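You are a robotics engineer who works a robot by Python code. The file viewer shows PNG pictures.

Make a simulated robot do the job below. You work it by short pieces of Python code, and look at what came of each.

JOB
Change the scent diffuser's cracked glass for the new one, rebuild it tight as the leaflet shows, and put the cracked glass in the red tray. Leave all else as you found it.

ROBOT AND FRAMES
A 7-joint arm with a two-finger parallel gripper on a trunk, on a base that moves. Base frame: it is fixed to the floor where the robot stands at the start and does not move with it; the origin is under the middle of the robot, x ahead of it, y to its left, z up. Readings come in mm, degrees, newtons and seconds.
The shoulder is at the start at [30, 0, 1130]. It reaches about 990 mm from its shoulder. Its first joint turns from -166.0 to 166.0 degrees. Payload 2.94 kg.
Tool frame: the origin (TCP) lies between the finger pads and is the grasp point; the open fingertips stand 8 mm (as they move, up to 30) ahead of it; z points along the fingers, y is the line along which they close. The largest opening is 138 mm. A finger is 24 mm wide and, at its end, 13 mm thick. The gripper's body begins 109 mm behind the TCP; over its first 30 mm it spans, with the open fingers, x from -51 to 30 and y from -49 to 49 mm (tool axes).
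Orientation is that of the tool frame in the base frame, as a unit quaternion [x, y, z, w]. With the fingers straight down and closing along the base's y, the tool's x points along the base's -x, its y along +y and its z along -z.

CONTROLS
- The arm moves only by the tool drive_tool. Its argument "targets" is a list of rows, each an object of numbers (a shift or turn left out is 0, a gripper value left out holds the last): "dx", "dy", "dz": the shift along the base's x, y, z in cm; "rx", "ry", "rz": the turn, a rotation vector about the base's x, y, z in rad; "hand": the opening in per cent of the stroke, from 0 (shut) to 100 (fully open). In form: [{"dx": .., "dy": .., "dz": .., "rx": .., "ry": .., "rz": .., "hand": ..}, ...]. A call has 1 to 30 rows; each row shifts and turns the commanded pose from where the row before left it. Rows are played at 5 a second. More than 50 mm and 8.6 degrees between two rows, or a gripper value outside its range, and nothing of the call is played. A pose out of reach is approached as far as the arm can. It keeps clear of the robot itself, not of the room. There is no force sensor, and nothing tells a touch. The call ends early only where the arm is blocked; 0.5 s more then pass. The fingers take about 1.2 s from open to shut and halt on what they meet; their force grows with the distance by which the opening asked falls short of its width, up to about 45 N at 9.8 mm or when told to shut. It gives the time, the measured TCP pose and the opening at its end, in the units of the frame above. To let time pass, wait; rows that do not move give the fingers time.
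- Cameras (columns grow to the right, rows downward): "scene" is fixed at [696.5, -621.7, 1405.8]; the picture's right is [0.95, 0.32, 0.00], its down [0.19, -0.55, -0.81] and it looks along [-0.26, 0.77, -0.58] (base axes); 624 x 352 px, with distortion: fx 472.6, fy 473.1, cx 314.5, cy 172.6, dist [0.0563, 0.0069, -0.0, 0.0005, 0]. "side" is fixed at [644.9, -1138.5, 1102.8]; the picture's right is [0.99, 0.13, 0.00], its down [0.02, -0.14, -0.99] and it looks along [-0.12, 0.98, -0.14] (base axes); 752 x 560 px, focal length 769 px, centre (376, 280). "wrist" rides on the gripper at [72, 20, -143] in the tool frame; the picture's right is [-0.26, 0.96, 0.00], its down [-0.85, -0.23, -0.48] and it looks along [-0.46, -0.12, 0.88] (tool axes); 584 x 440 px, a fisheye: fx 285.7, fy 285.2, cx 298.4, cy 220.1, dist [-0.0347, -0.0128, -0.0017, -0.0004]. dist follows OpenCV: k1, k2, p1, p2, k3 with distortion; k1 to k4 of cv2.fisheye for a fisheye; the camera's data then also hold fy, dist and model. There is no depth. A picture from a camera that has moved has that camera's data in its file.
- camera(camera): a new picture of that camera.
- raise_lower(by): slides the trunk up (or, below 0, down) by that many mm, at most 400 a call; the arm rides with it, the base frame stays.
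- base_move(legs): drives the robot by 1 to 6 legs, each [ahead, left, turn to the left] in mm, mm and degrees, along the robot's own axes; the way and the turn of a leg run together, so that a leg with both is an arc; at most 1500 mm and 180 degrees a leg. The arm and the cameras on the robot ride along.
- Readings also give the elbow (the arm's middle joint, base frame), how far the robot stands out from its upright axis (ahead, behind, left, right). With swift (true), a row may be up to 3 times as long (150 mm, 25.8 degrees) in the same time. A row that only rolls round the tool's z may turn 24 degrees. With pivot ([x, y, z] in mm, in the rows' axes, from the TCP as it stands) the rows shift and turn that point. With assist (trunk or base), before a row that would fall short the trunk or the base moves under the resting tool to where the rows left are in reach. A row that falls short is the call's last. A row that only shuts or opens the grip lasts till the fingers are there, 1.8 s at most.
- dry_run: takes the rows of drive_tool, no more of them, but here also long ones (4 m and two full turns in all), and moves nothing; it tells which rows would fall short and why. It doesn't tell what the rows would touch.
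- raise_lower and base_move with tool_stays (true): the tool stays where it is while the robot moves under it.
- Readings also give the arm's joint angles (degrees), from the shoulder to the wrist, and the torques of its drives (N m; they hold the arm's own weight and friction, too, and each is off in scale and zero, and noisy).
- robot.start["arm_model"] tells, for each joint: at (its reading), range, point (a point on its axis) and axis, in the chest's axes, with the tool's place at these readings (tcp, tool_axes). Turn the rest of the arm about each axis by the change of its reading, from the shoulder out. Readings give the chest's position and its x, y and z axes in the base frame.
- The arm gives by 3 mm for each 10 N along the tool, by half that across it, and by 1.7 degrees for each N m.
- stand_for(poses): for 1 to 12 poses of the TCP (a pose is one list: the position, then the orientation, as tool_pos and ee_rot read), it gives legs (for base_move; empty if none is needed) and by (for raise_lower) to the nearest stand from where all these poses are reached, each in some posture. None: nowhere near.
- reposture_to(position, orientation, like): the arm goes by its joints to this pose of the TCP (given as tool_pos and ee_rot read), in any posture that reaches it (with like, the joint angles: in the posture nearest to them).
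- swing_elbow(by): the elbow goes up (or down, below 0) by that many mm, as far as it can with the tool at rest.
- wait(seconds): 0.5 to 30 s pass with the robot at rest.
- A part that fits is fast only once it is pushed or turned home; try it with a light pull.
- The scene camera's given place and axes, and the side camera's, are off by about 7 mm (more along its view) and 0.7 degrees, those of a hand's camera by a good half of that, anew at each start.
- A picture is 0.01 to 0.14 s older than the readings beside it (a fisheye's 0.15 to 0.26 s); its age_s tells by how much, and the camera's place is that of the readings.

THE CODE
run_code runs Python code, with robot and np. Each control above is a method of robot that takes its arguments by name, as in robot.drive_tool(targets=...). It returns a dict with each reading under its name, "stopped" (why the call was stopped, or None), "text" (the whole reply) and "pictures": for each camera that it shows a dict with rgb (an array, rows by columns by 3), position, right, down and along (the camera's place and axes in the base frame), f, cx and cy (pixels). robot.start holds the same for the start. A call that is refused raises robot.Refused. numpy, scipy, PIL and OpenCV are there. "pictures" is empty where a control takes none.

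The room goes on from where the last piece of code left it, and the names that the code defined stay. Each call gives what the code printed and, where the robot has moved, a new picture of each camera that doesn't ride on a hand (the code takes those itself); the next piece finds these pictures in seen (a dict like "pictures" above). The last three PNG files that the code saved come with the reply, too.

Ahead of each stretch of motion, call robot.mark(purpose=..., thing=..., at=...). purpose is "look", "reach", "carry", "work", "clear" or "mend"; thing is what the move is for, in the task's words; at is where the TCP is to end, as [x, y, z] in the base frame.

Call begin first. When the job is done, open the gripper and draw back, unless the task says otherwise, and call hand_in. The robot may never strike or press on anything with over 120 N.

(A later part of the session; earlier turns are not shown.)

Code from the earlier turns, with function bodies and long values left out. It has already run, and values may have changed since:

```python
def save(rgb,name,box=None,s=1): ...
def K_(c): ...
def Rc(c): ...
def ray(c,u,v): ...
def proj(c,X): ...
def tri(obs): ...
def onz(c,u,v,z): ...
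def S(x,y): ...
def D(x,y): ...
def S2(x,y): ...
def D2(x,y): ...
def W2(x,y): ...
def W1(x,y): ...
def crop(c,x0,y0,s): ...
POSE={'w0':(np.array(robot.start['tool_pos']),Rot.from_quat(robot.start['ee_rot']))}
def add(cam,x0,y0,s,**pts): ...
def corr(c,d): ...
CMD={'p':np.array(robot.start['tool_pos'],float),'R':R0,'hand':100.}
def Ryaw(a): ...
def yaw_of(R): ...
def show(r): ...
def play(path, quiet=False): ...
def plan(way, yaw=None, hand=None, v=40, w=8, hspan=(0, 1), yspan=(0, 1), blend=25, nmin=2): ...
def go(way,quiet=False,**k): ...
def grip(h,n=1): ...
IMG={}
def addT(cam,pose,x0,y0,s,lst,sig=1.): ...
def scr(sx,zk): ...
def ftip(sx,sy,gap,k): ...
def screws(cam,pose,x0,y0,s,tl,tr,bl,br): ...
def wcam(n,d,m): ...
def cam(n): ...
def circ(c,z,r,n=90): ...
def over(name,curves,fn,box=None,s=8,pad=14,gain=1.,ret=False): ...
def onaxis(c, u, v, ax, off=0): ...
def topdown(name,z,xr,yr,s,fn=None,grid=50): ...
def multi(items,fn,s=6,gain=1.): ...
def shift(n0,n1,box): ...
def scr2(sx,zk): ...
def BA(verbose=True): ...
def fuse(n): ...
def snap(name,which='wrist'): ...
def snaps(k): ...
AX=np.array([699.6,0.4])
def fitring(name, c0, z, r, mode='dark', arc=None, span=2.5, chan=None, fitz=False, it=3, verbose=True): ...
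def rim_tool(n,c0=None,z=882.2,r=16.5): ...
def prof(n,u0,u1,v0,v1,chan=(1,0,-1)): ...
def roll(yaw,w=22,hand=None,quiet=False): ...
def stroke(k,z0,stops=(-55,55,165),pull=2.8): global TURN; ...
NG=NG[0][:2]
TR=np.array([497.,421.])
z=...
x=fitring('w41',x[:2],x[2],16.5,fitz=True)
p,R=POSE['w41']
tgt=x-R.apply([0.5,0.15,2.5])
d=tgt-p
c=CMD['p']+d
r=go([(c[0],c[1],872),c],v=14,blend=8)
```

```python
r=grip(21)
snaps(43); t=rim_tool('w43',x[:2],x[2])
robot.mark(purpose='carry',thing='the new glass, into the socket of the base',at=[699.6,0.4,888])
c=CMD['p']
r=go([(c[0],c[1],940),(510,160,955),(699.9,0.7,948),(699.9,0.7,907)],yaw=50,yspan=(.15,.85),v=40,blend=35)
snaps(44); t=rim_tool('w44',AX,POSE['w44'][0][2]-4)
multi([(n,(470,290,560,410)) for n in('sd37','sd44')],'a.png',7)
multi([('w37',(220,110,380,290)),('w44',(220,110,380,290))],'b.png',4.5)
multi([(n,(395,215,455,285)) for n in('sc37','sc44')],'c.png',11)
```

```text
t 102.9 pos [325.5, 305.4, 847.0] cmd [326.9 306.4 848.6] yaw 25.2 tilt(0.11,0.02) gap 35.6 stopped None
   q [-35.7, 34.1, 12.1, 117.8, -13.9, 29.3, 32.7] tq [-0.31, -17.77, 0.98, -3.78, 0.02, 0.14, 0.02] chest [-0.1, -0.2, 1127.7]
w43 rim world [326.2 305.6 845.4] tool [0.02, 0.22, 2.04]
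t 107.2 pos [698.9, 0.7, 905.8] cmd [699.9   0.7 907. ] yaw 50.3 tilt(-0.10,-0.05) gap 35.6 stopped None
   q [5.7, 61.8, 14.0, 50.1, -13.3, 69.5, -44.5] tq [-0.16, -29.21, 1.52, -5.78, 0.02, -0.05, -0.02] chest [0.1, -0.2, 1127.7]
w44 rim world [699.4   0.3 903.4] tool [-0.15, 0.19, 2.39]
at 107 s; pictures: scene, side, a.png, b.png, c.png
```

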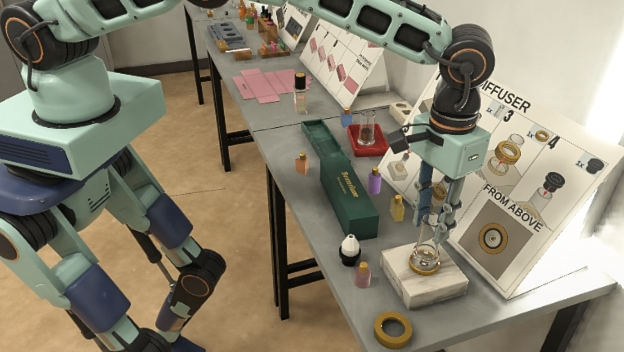

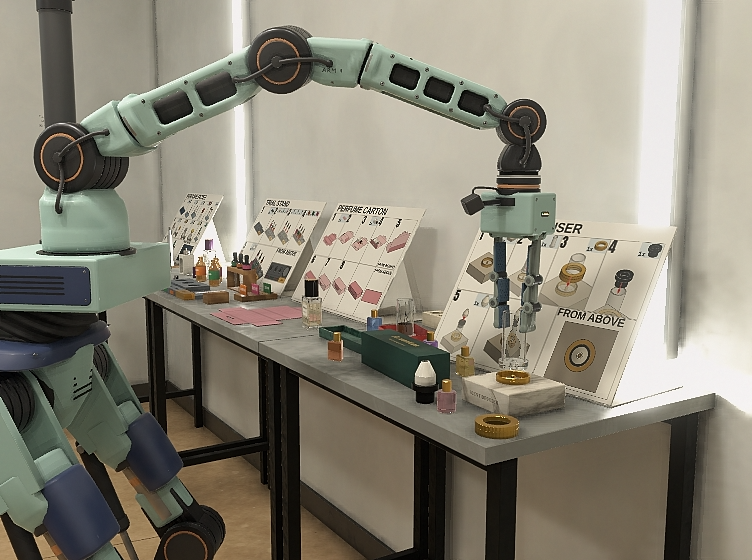

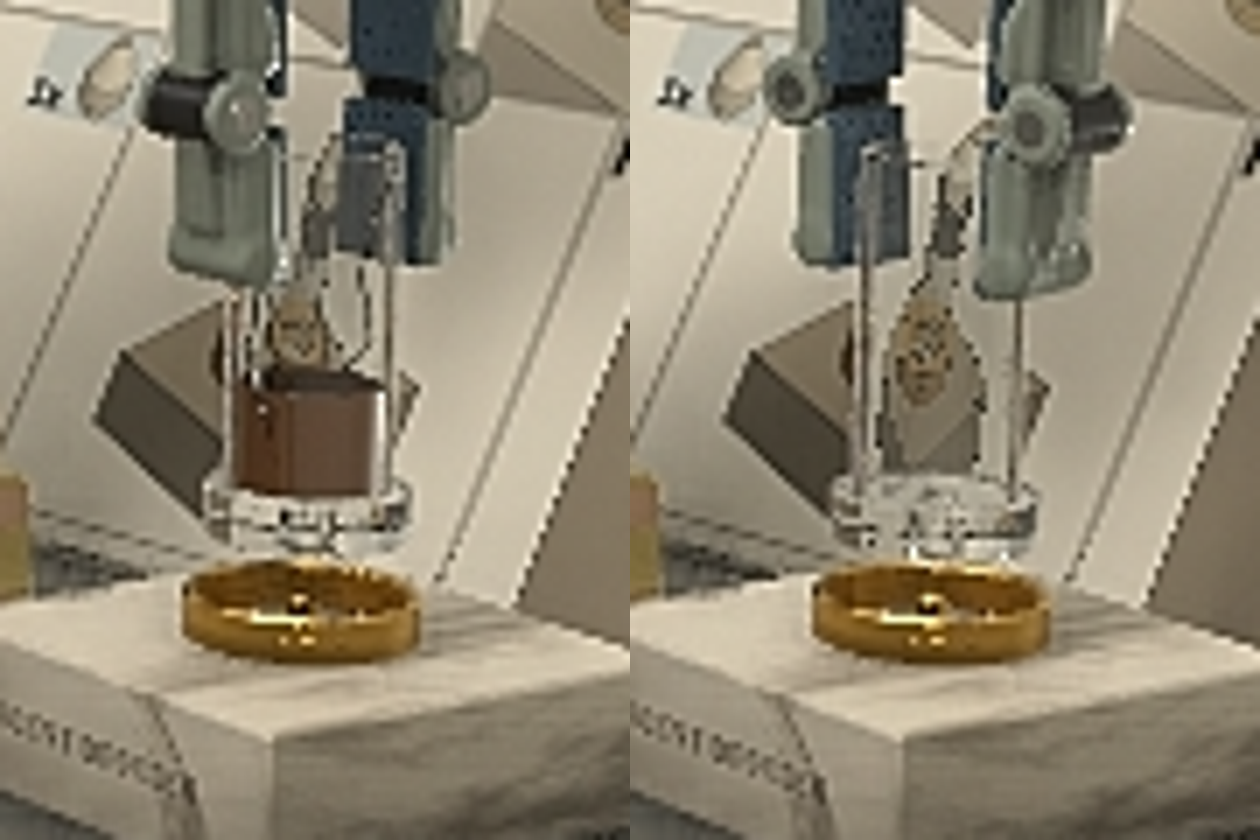

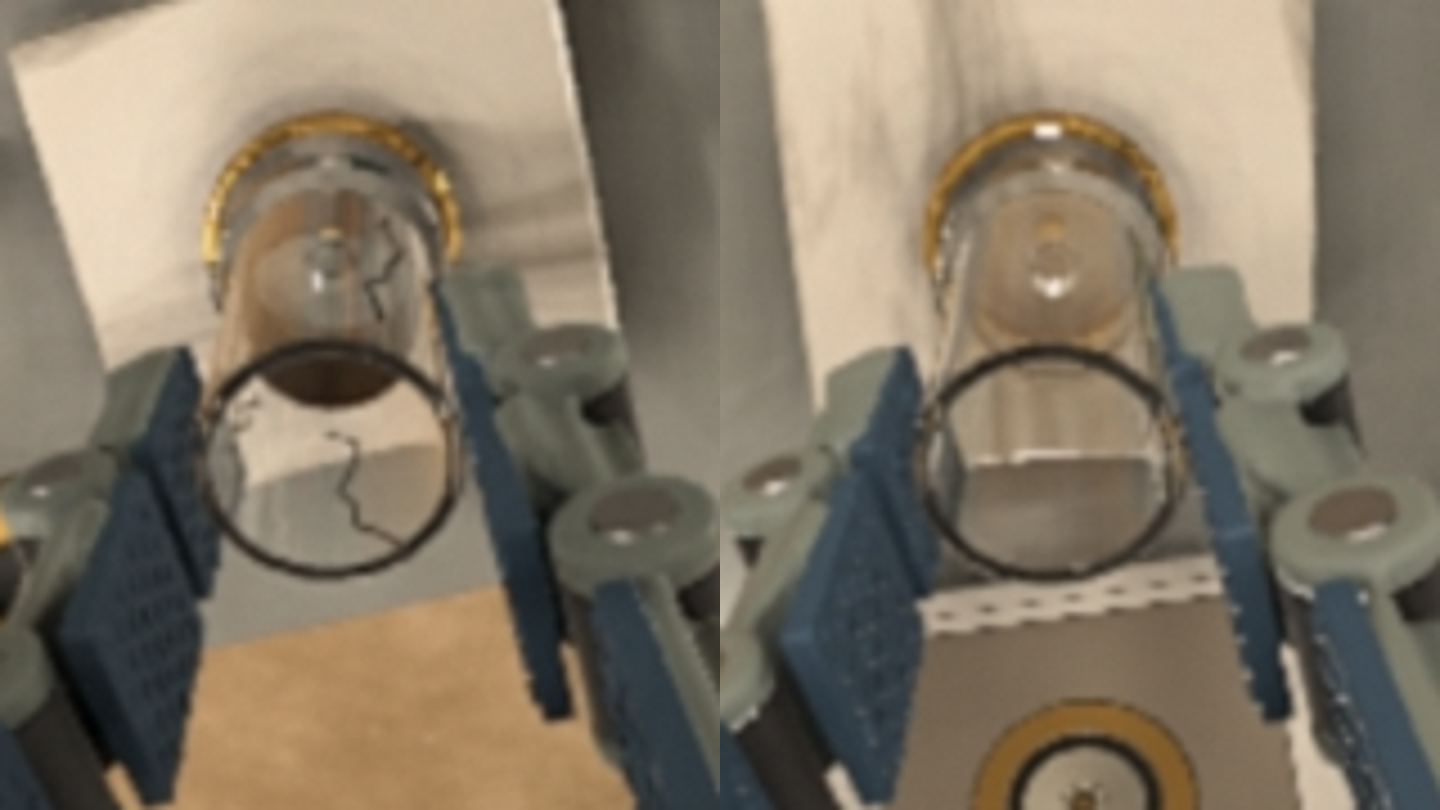

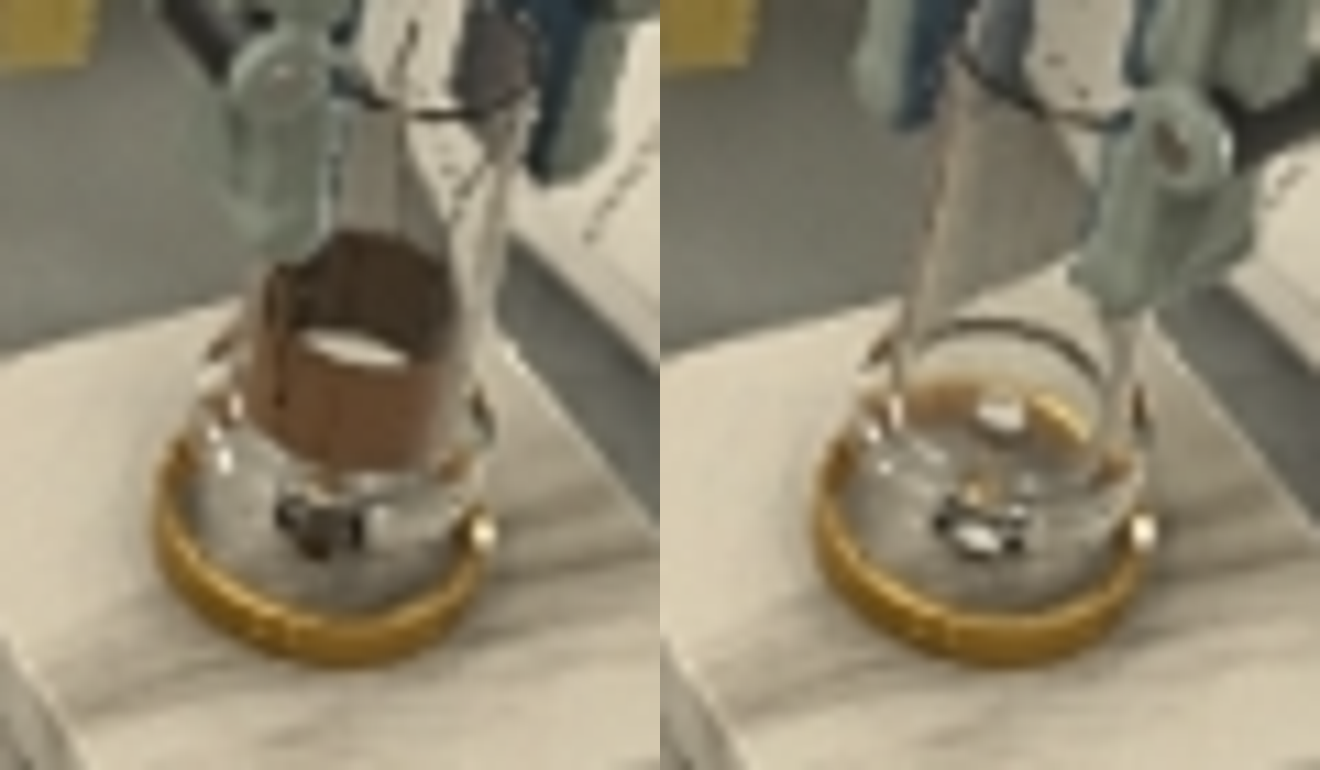

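```python
def arc_cam(n,half=95):
    a=yaw_of(POSE[n][1])+180+15; return [(a-half,a+half)]
for n in('w35','w36','w37','w44'):
    x=fitring(n,AX,803,23.5,'bright',arc=arc_cam(n),chan=(1,0,-1),verbose=False);p,R=POSE[n]
    print(n,p,x,np.round(R.inv().apply(np.r_[x[:2],803]-p),2).tolist())
```

```text
w35 [699.6   0.4 886.4] [699.6  -0.5  24.8] [-0.8, -0.69, 83.42]
w36 [699.6   0.3 886.5] [699.4  -0.6  24.7] [-0.71, -0.8, 83.47]
w37 [699.8  -0.3 908.1] [699.5  -1.2  24.5] [-0.63, -0.72, 105.14]
w44 [699.5   0.  905.8] [699.6  -0.7  24.1] [0.34, -0.63, 102.84]
at 107 s; pictures: none, as the robot has not moved
```

```python
r=go([(699.3,0.0,900),(699.3,0.0,891)],v=4,blend=3)
snaps(45)
if r['joint torques'][1]<-26.5:
    r=go([(699.3,0.0,885.5)],v=2)
    snaps(46)
    multi([(n,(470,290,560,410)) for n in('sd36','sd46')],'a.png',7)
    multi([('w36',(220,110,380,290)),('w46',(220,110,380,290))],'b.png',4.5)
```

```text
t 108.8 pos [699.1, -0.4, 889.4] cmd [699.3   0.  891. ] yaw 50.3 tilt(-0.10,-0.05) gap 35.6 stopped None
   q [5.8, 62.7, 13.8, 51.0, -13.4, 67.7, -44.4] tq [0.06, -29.13, 1.61, -5.63, 0.07, -0.05, -0.02] chest [-0.0, -0.2, 1127.7]
t 109.8 pos [697.6, -1.2, 885.7] cmd [699.3   0.  885.5] yaw 50.3 tilt(-0.10,-0.05) gap 35.6 stopped None
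   q [5.8, 62.9, 13.8, 51.2, -13.4, 67.1, -44.4] tq [0.03, -26.99, 1.59, -5.23, 0.08, -0.24, -0.01] chest [-0.3, -0.2, 1127.7]
at 110 s; pictures: scene, side, a.png, b.png
```

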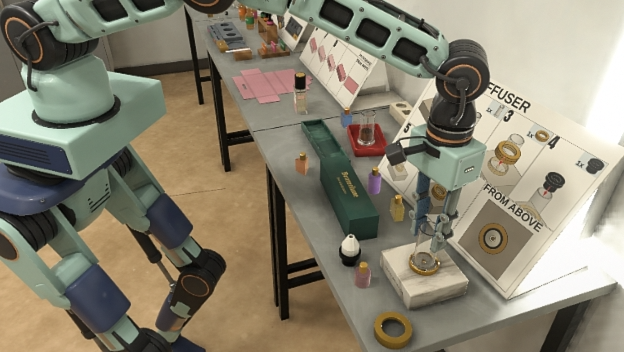

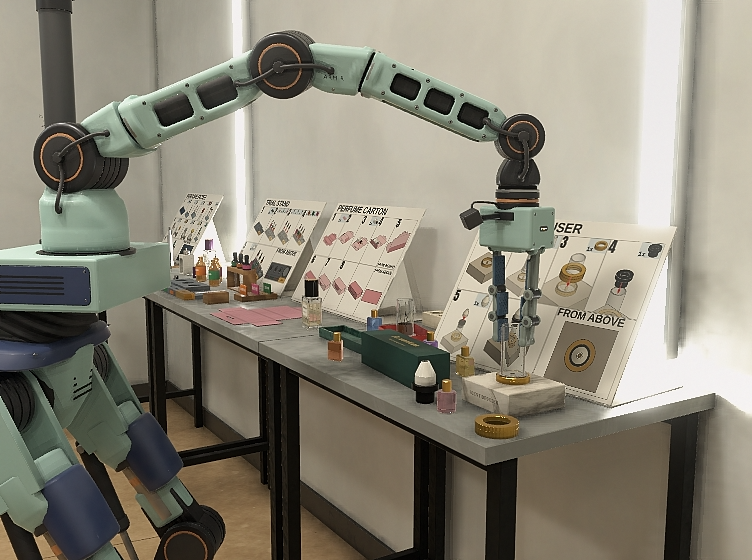

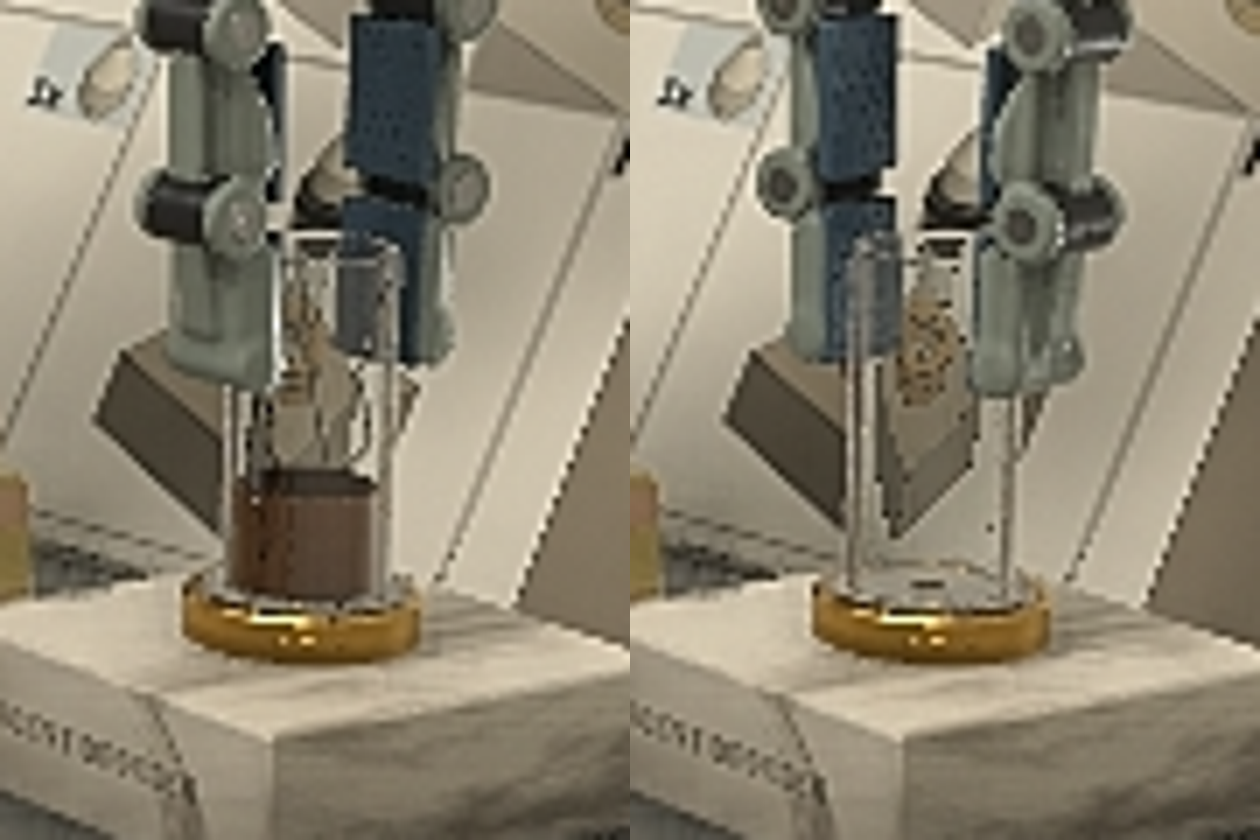

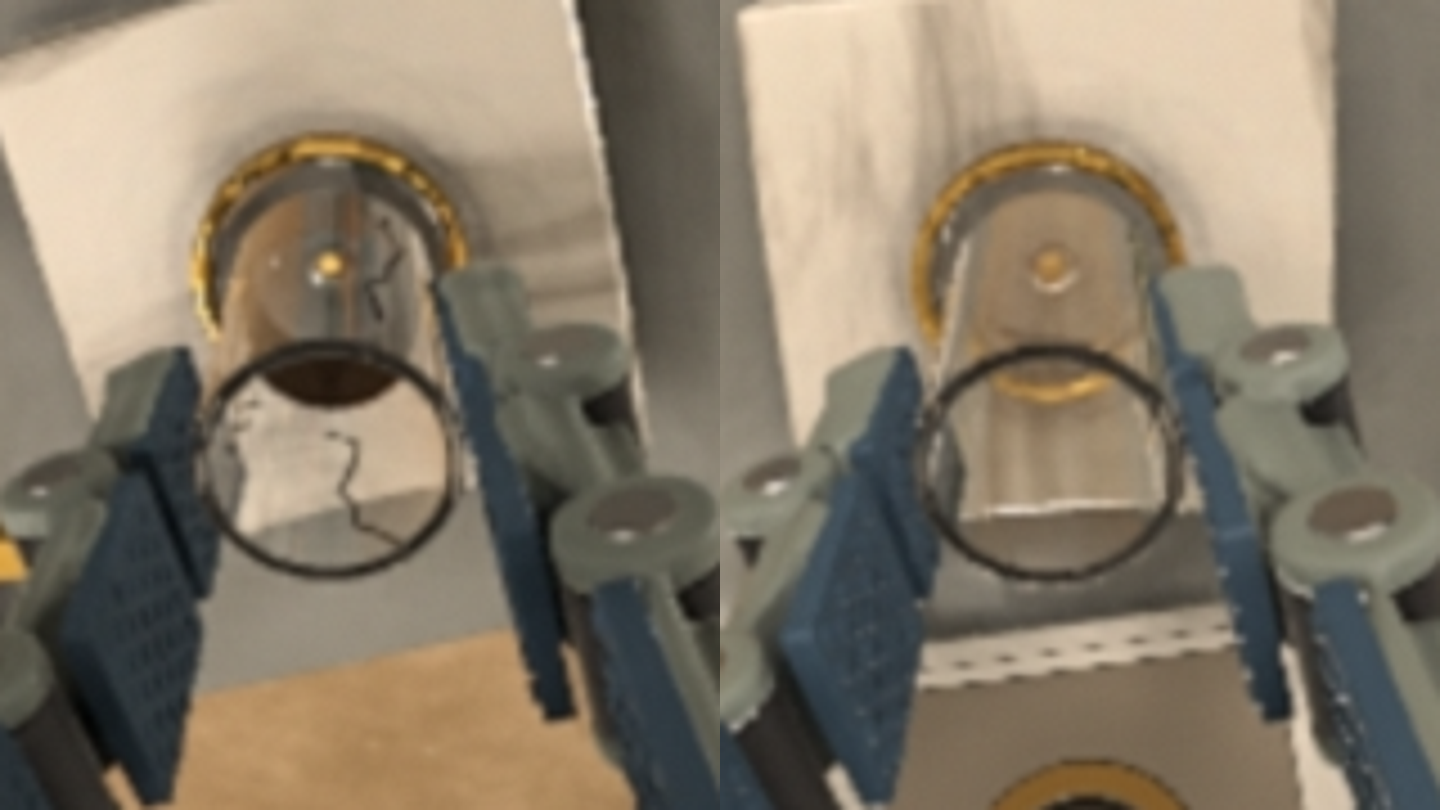

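```python
robot.mark(purpose='work',thing='press the new glass home in its socket',at=[699.6,0.4,885])
r=play([(np.array(q),CMD['R'],21) for q in [(700.4,0.7,886.0),(700.5,0.8,884.5),(700.5,0.8,883.0),(700.5,0.8,881.8)]])
snaps(47)
print(shift('sd46','sd47',(485,198,548,232)))
multi([(n,(480,310,550,400)) for n in('sd36','sd47')],'a.png',10)
multi([('w36',(240,120,350,250)),('w47',(240,120,350,250))],'b.png',6.5)
```

```text
t 110.8 pos [697.9, -1.2, 885.8] cmd [700.5   0.8 881.8] yaw 50.3 tilt(-0.26,0.01) gap 36.0 stopped None
   q [5.7, 63.4, 13.7, 50.4, -13.4, 67.7, -44.5] tq [-0.34, -21.55, 1.45, -4.76, 0.14, -1.8, -0.03] chest [-1.7, -1.6, 1129.3]
[0.46, -0.03, 0.98]
at 111 s; pictures: scene, side, a.png, b.png
```

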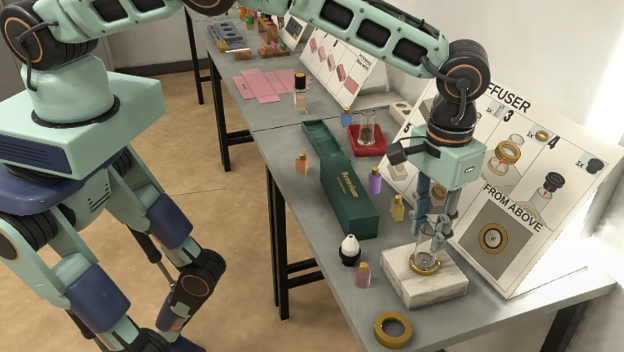

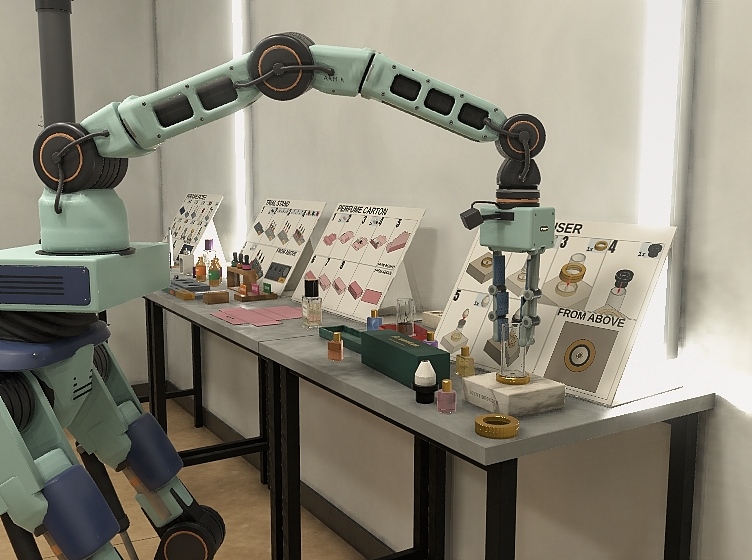

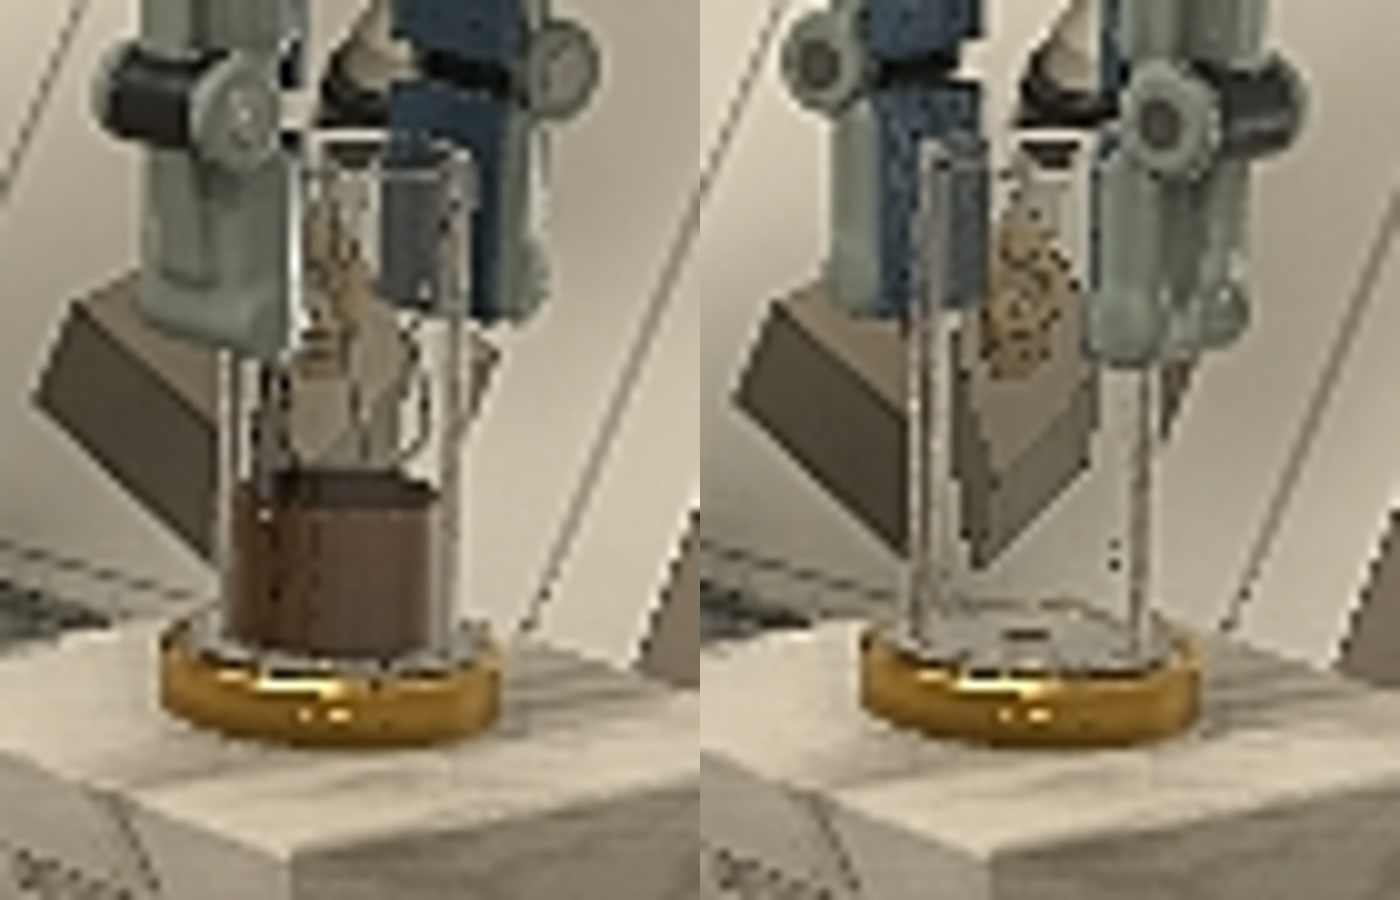

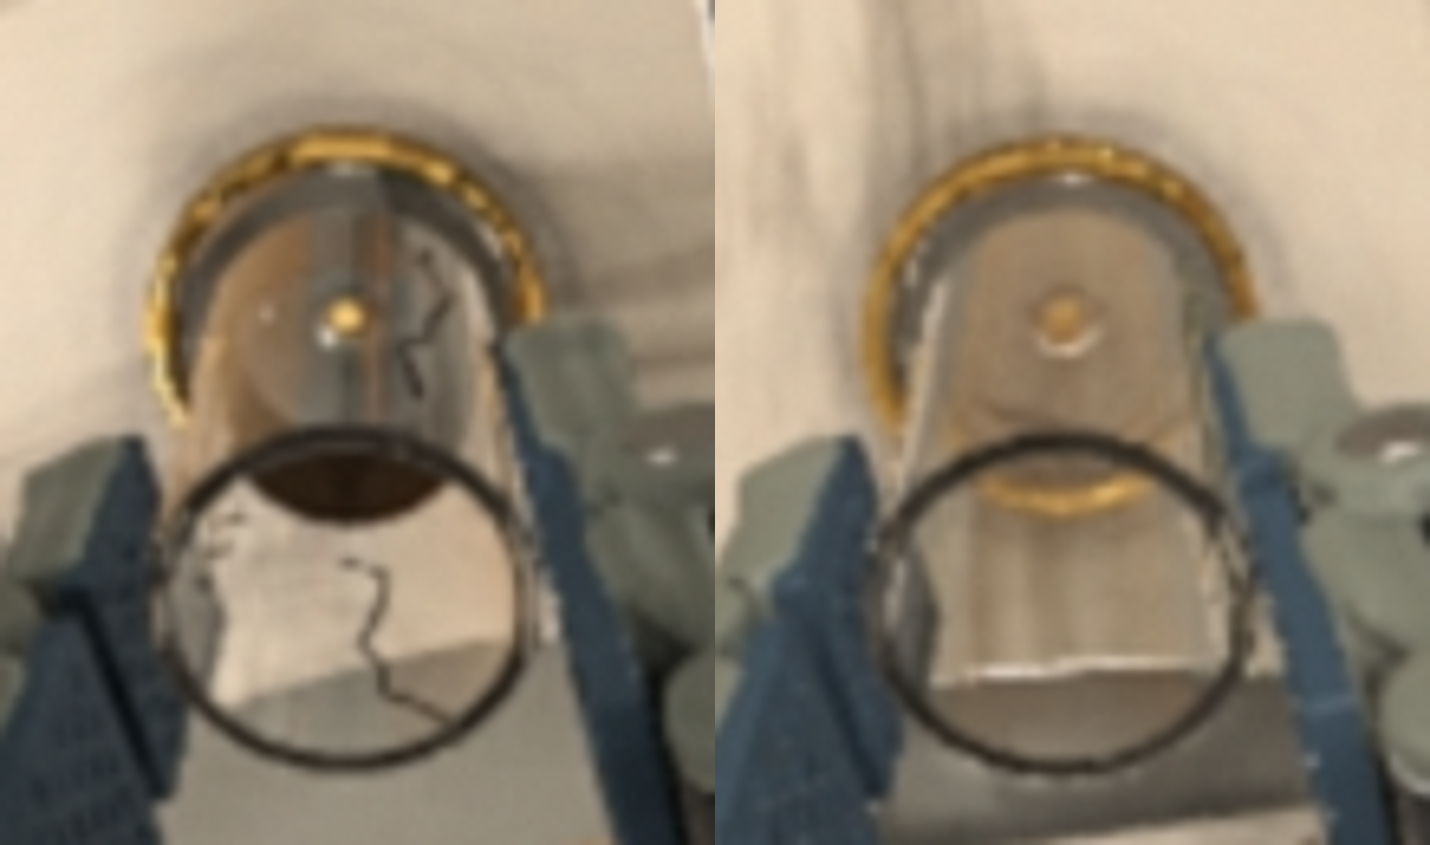

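```python
r=play([(np.array(q),CMD['R'],21) for q in [(700.3,0.7,884.5),(700.2,0.6,887.0),(700.2,0.6,889.0)]])
snaps(48)
print(shift('sd47','sd48',(485,198,548,232)))
multi([(n,(480,310,550,400)) for n in('sd47','sd48')],'a.png',10)
multi([('w47',(240,120,350,250)),('w48',(240,120,350,250))],'b.png',6.5)
```

```text
t 111.8 pos [698.7, -0.5, 887.1] cmd [700.2   0.6 889. ] yaw 50.3 tilt(-0.10,-0.05) gap 35.5 stopped None
   q [5.8, 62.9, 13.8, 51.0, -13.4, 67.4, -44.4] tq [-0.09, -28.32, 1.71, -6.08, 0.12, 0.18, -0.04] chest [0.3, 0.4, 1129.2]
[-0.19, -1.0, 0.98]
at 112 s; pictures: scene, side, a.png, b.png
```

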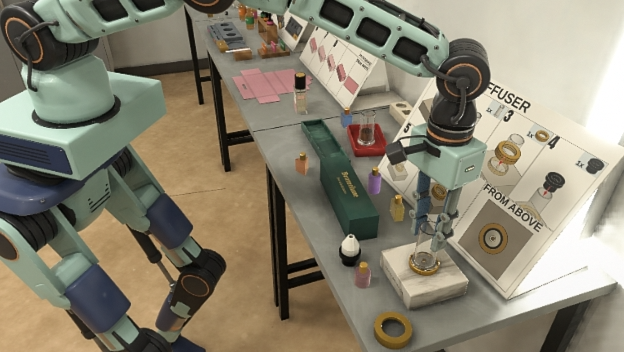

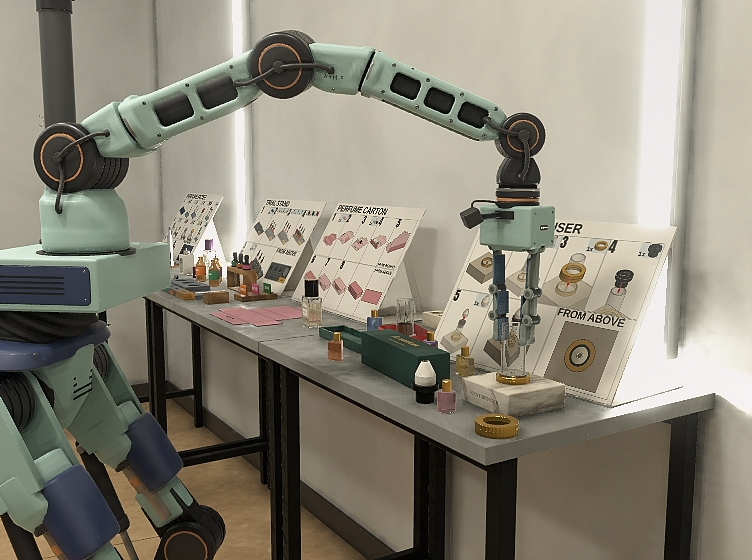

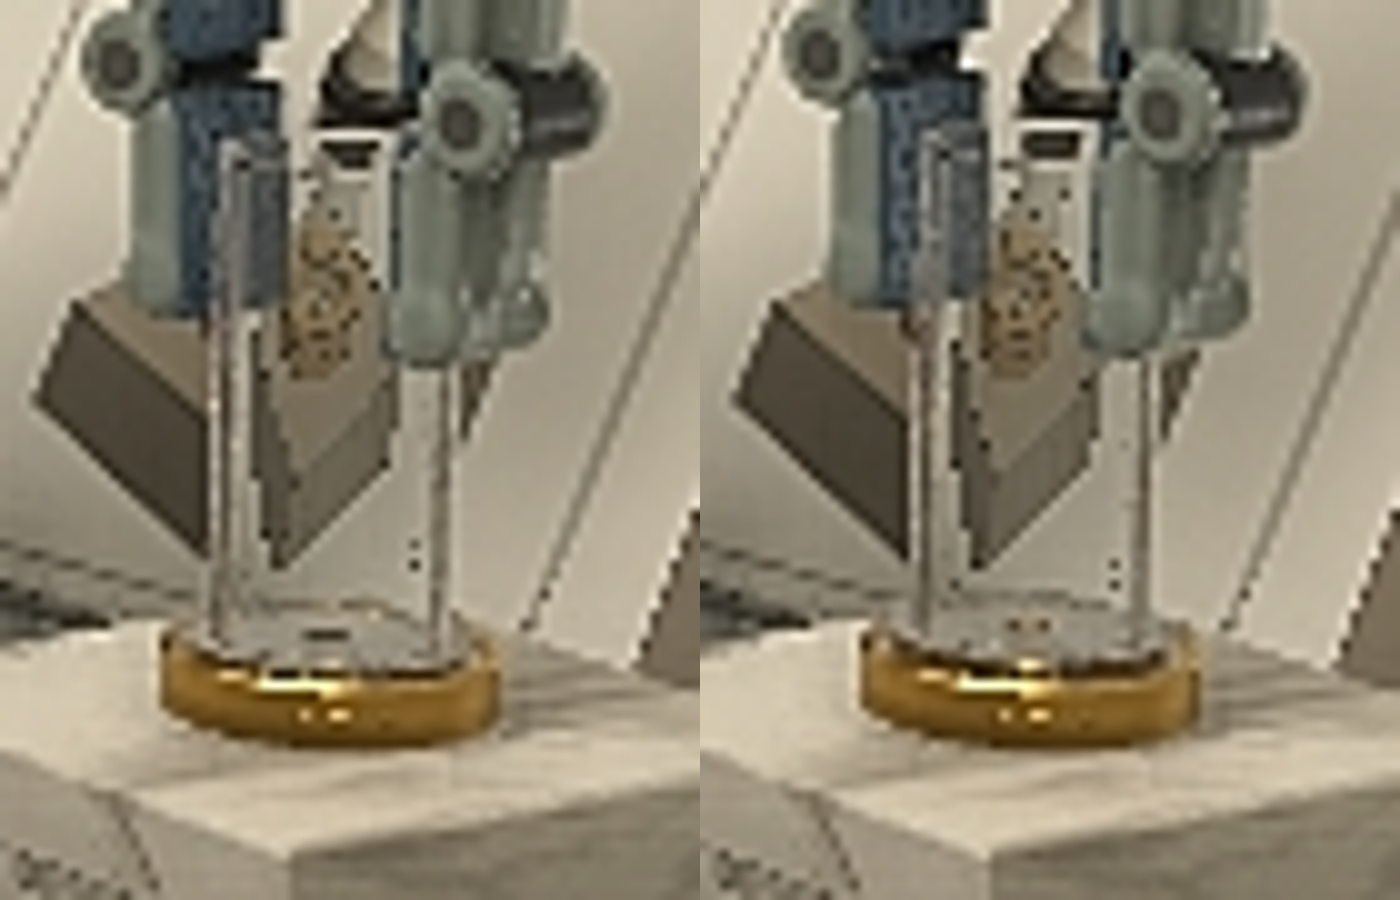

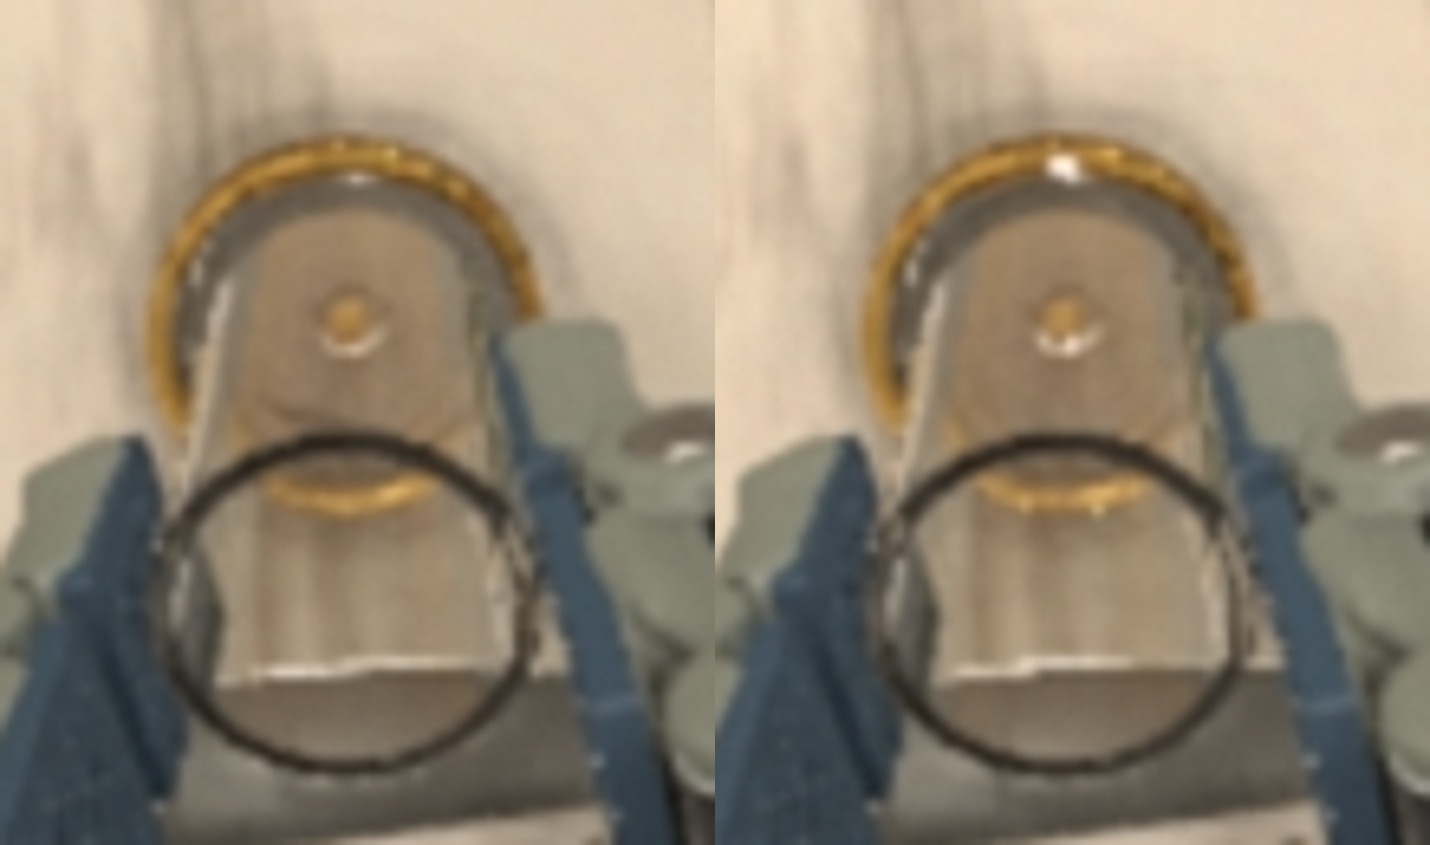

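```python
r=play([(np.array(q),CMD['R'],21) for q in [(700.3,0.5,893),(700.4,0.3,899),(700.5,0.2,902),(700.6,0.2,899),(700.6,0.2,894.5),(700.6,0.2,891),(700.6,0.2,888.8)]])
snaps(49)
print(shift('sd47','sd49',(485,198,548,232)))
multi([(n,(480,310,550,400)) for n in('sd35','sd49')],'a.png',10)
multi([('w35',(262,140,324,202)),('w49',(262,140,324,202))],'b.png',11.5)
```

```text
t 113.6 pos [701.1, -0.2, 886.9] cmd [700.6   0.2 888.8] yaw 50.3 tilt(-0.10,-0.05) gap 35.5 stopped None
   q [5.7, 63.1, 13.7, 50.5, -13.3, 67.7, -44.5] tq [-0.16, -28.23, 1.61, -5.72, 0.07, -0.05, -0.01] chest [0.3, 0.4, 1129.3]
[0.69, -1.43, 0.95]
at 114 s; pictures: scene, side, a.png, b.png
```

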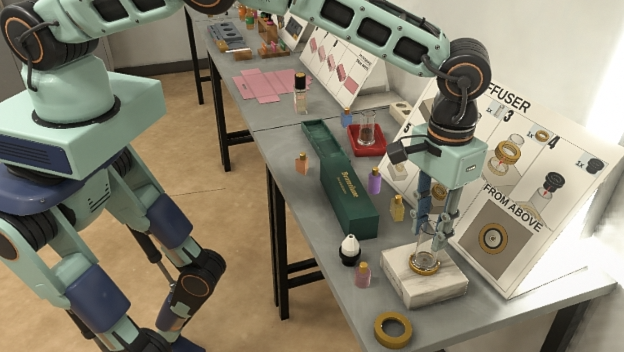

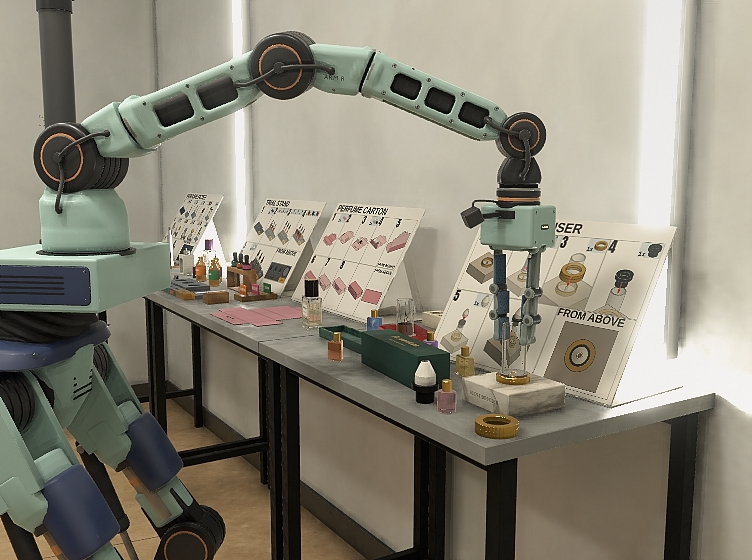

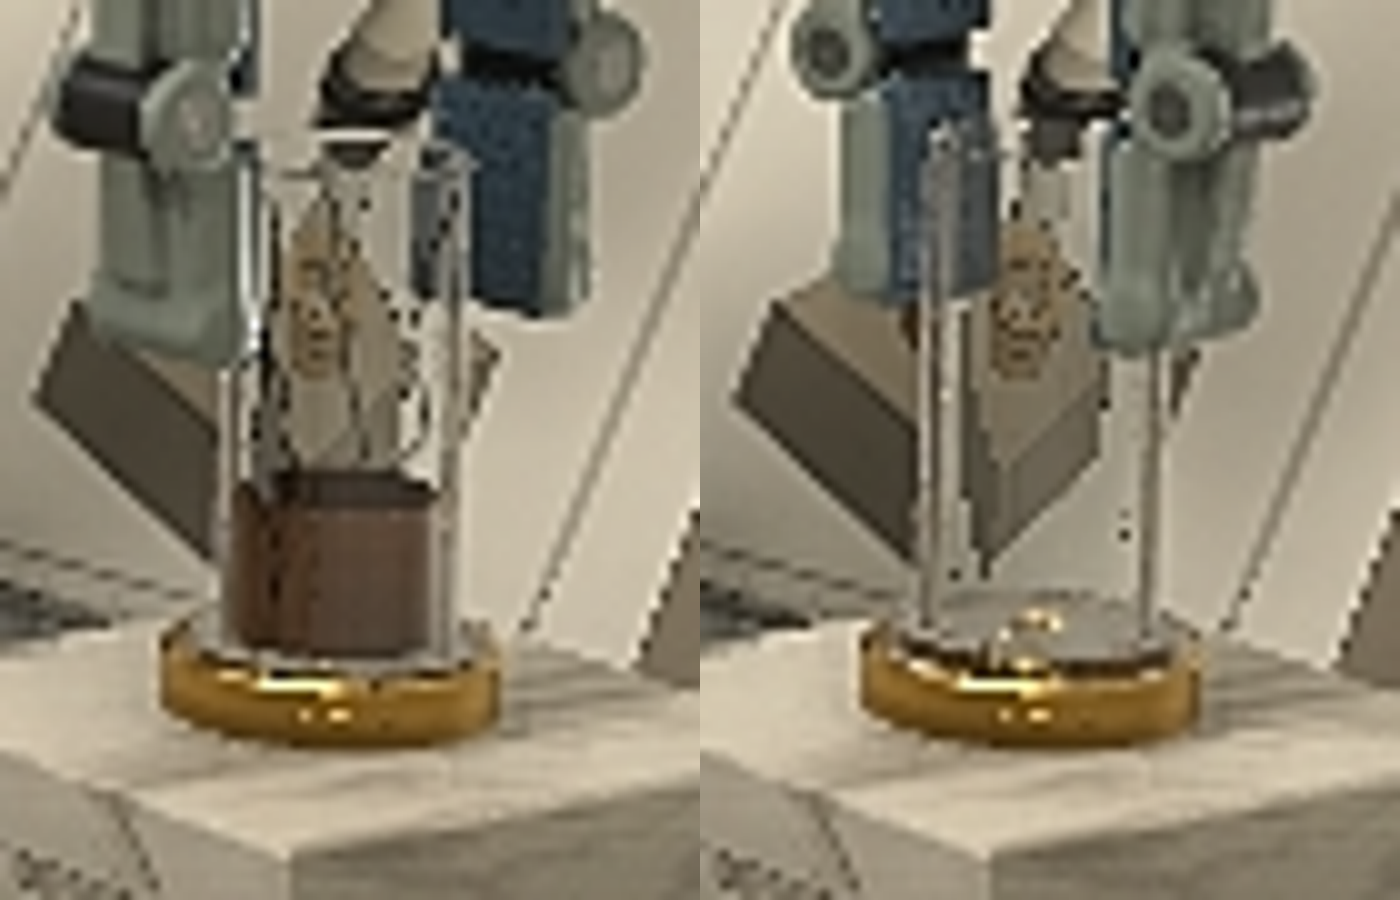

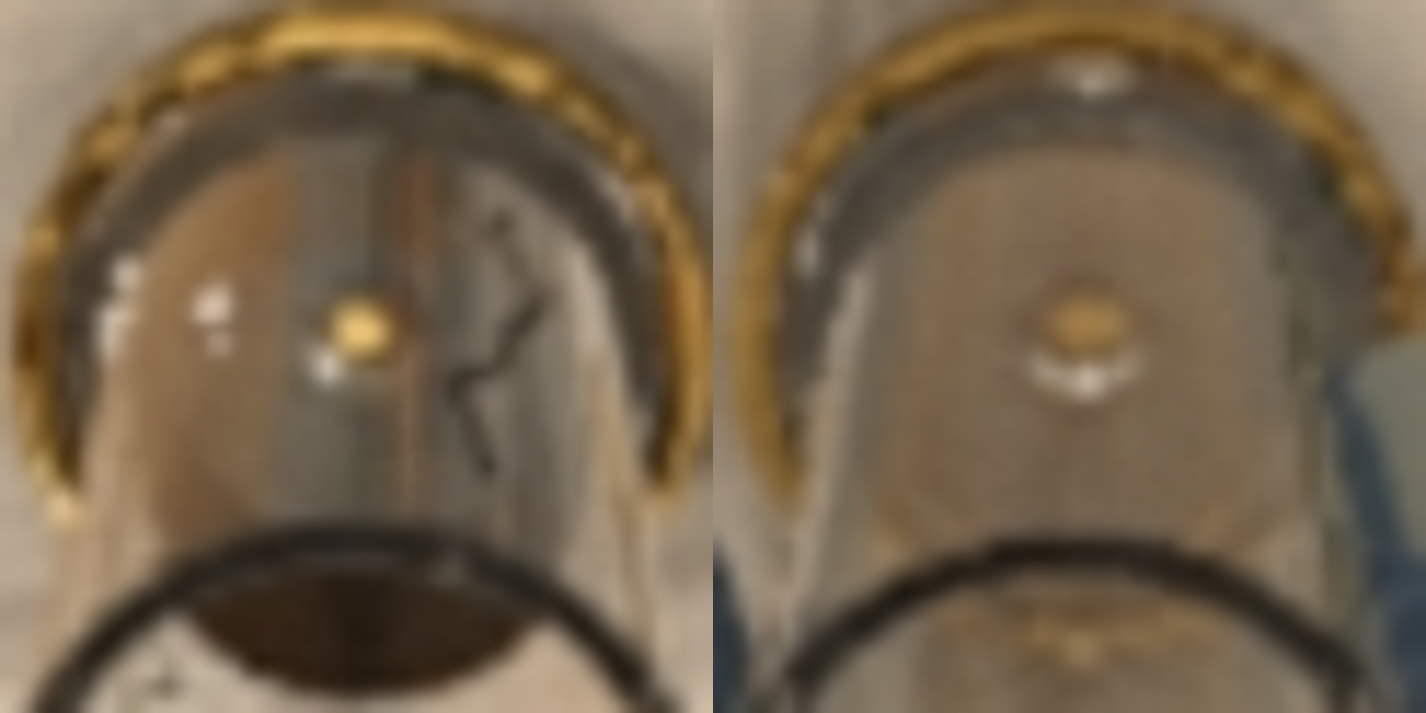

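```python
r=play([(np.array(q),CMD['R'],21) for q in [(699.9,-0.1,888),(699.9,-0.1,886.5),(700.0,0,884.5),(700.0,0,882.5),(700.0,0,880.5)]])
snaps(50)
print(shift('sd47','sd50',(485,198,548,232)))
r=play([(np.array(q),CMD['R'],21) for q in [(700.0,0,883.5),(700.0,0,886.3),(700.0,0,888.3)]])
snaps(51)
print(shift('sd50','sd51',(485,198,548,232)))
multi([(n,(490,310,540,400)) for n in('sd35','sd50','sd51')],'a.png',10)
multi([('w50',(262,140,324,202)),('w51',(262,140,324,202))],'b.png',11.5)
```

```text
t 114.8 pos [699.4, -2.0, 884.7] cmd [700.    0.  880.5] yaw 50.2 tilt(0.26,-0.01) gap 36.2 stopped None
   q [5.8, 63.2, 13.7, 51.0, -13.3, 67.0, -44.5] tq [-0.24, -20.07, 1.04, -4.1, 0.0, -0.58, -0.03] chest [-1.5, 0.0, 1129.8]
[-0.5, 0.17, 0.96]
t 115.5 pos [699.5, -2.0, 884.8] cmd [700.    0.  888.3] yaw 50.4 tilt(0.05,-0.10) gap 35.7 stopped None
   q [5.8, 63.0, 13.7, 51.1, -13.3, 67.2, -44.5] tq [-0.38, -29.11, 1.34, -5.84, 0.05, 0.19, 0.01] chest [0.8, 0.5, 1129.6]
[0.28, -0.05, 0.99]
at 116 s; pictures: scene, side, a.png, b.png
```

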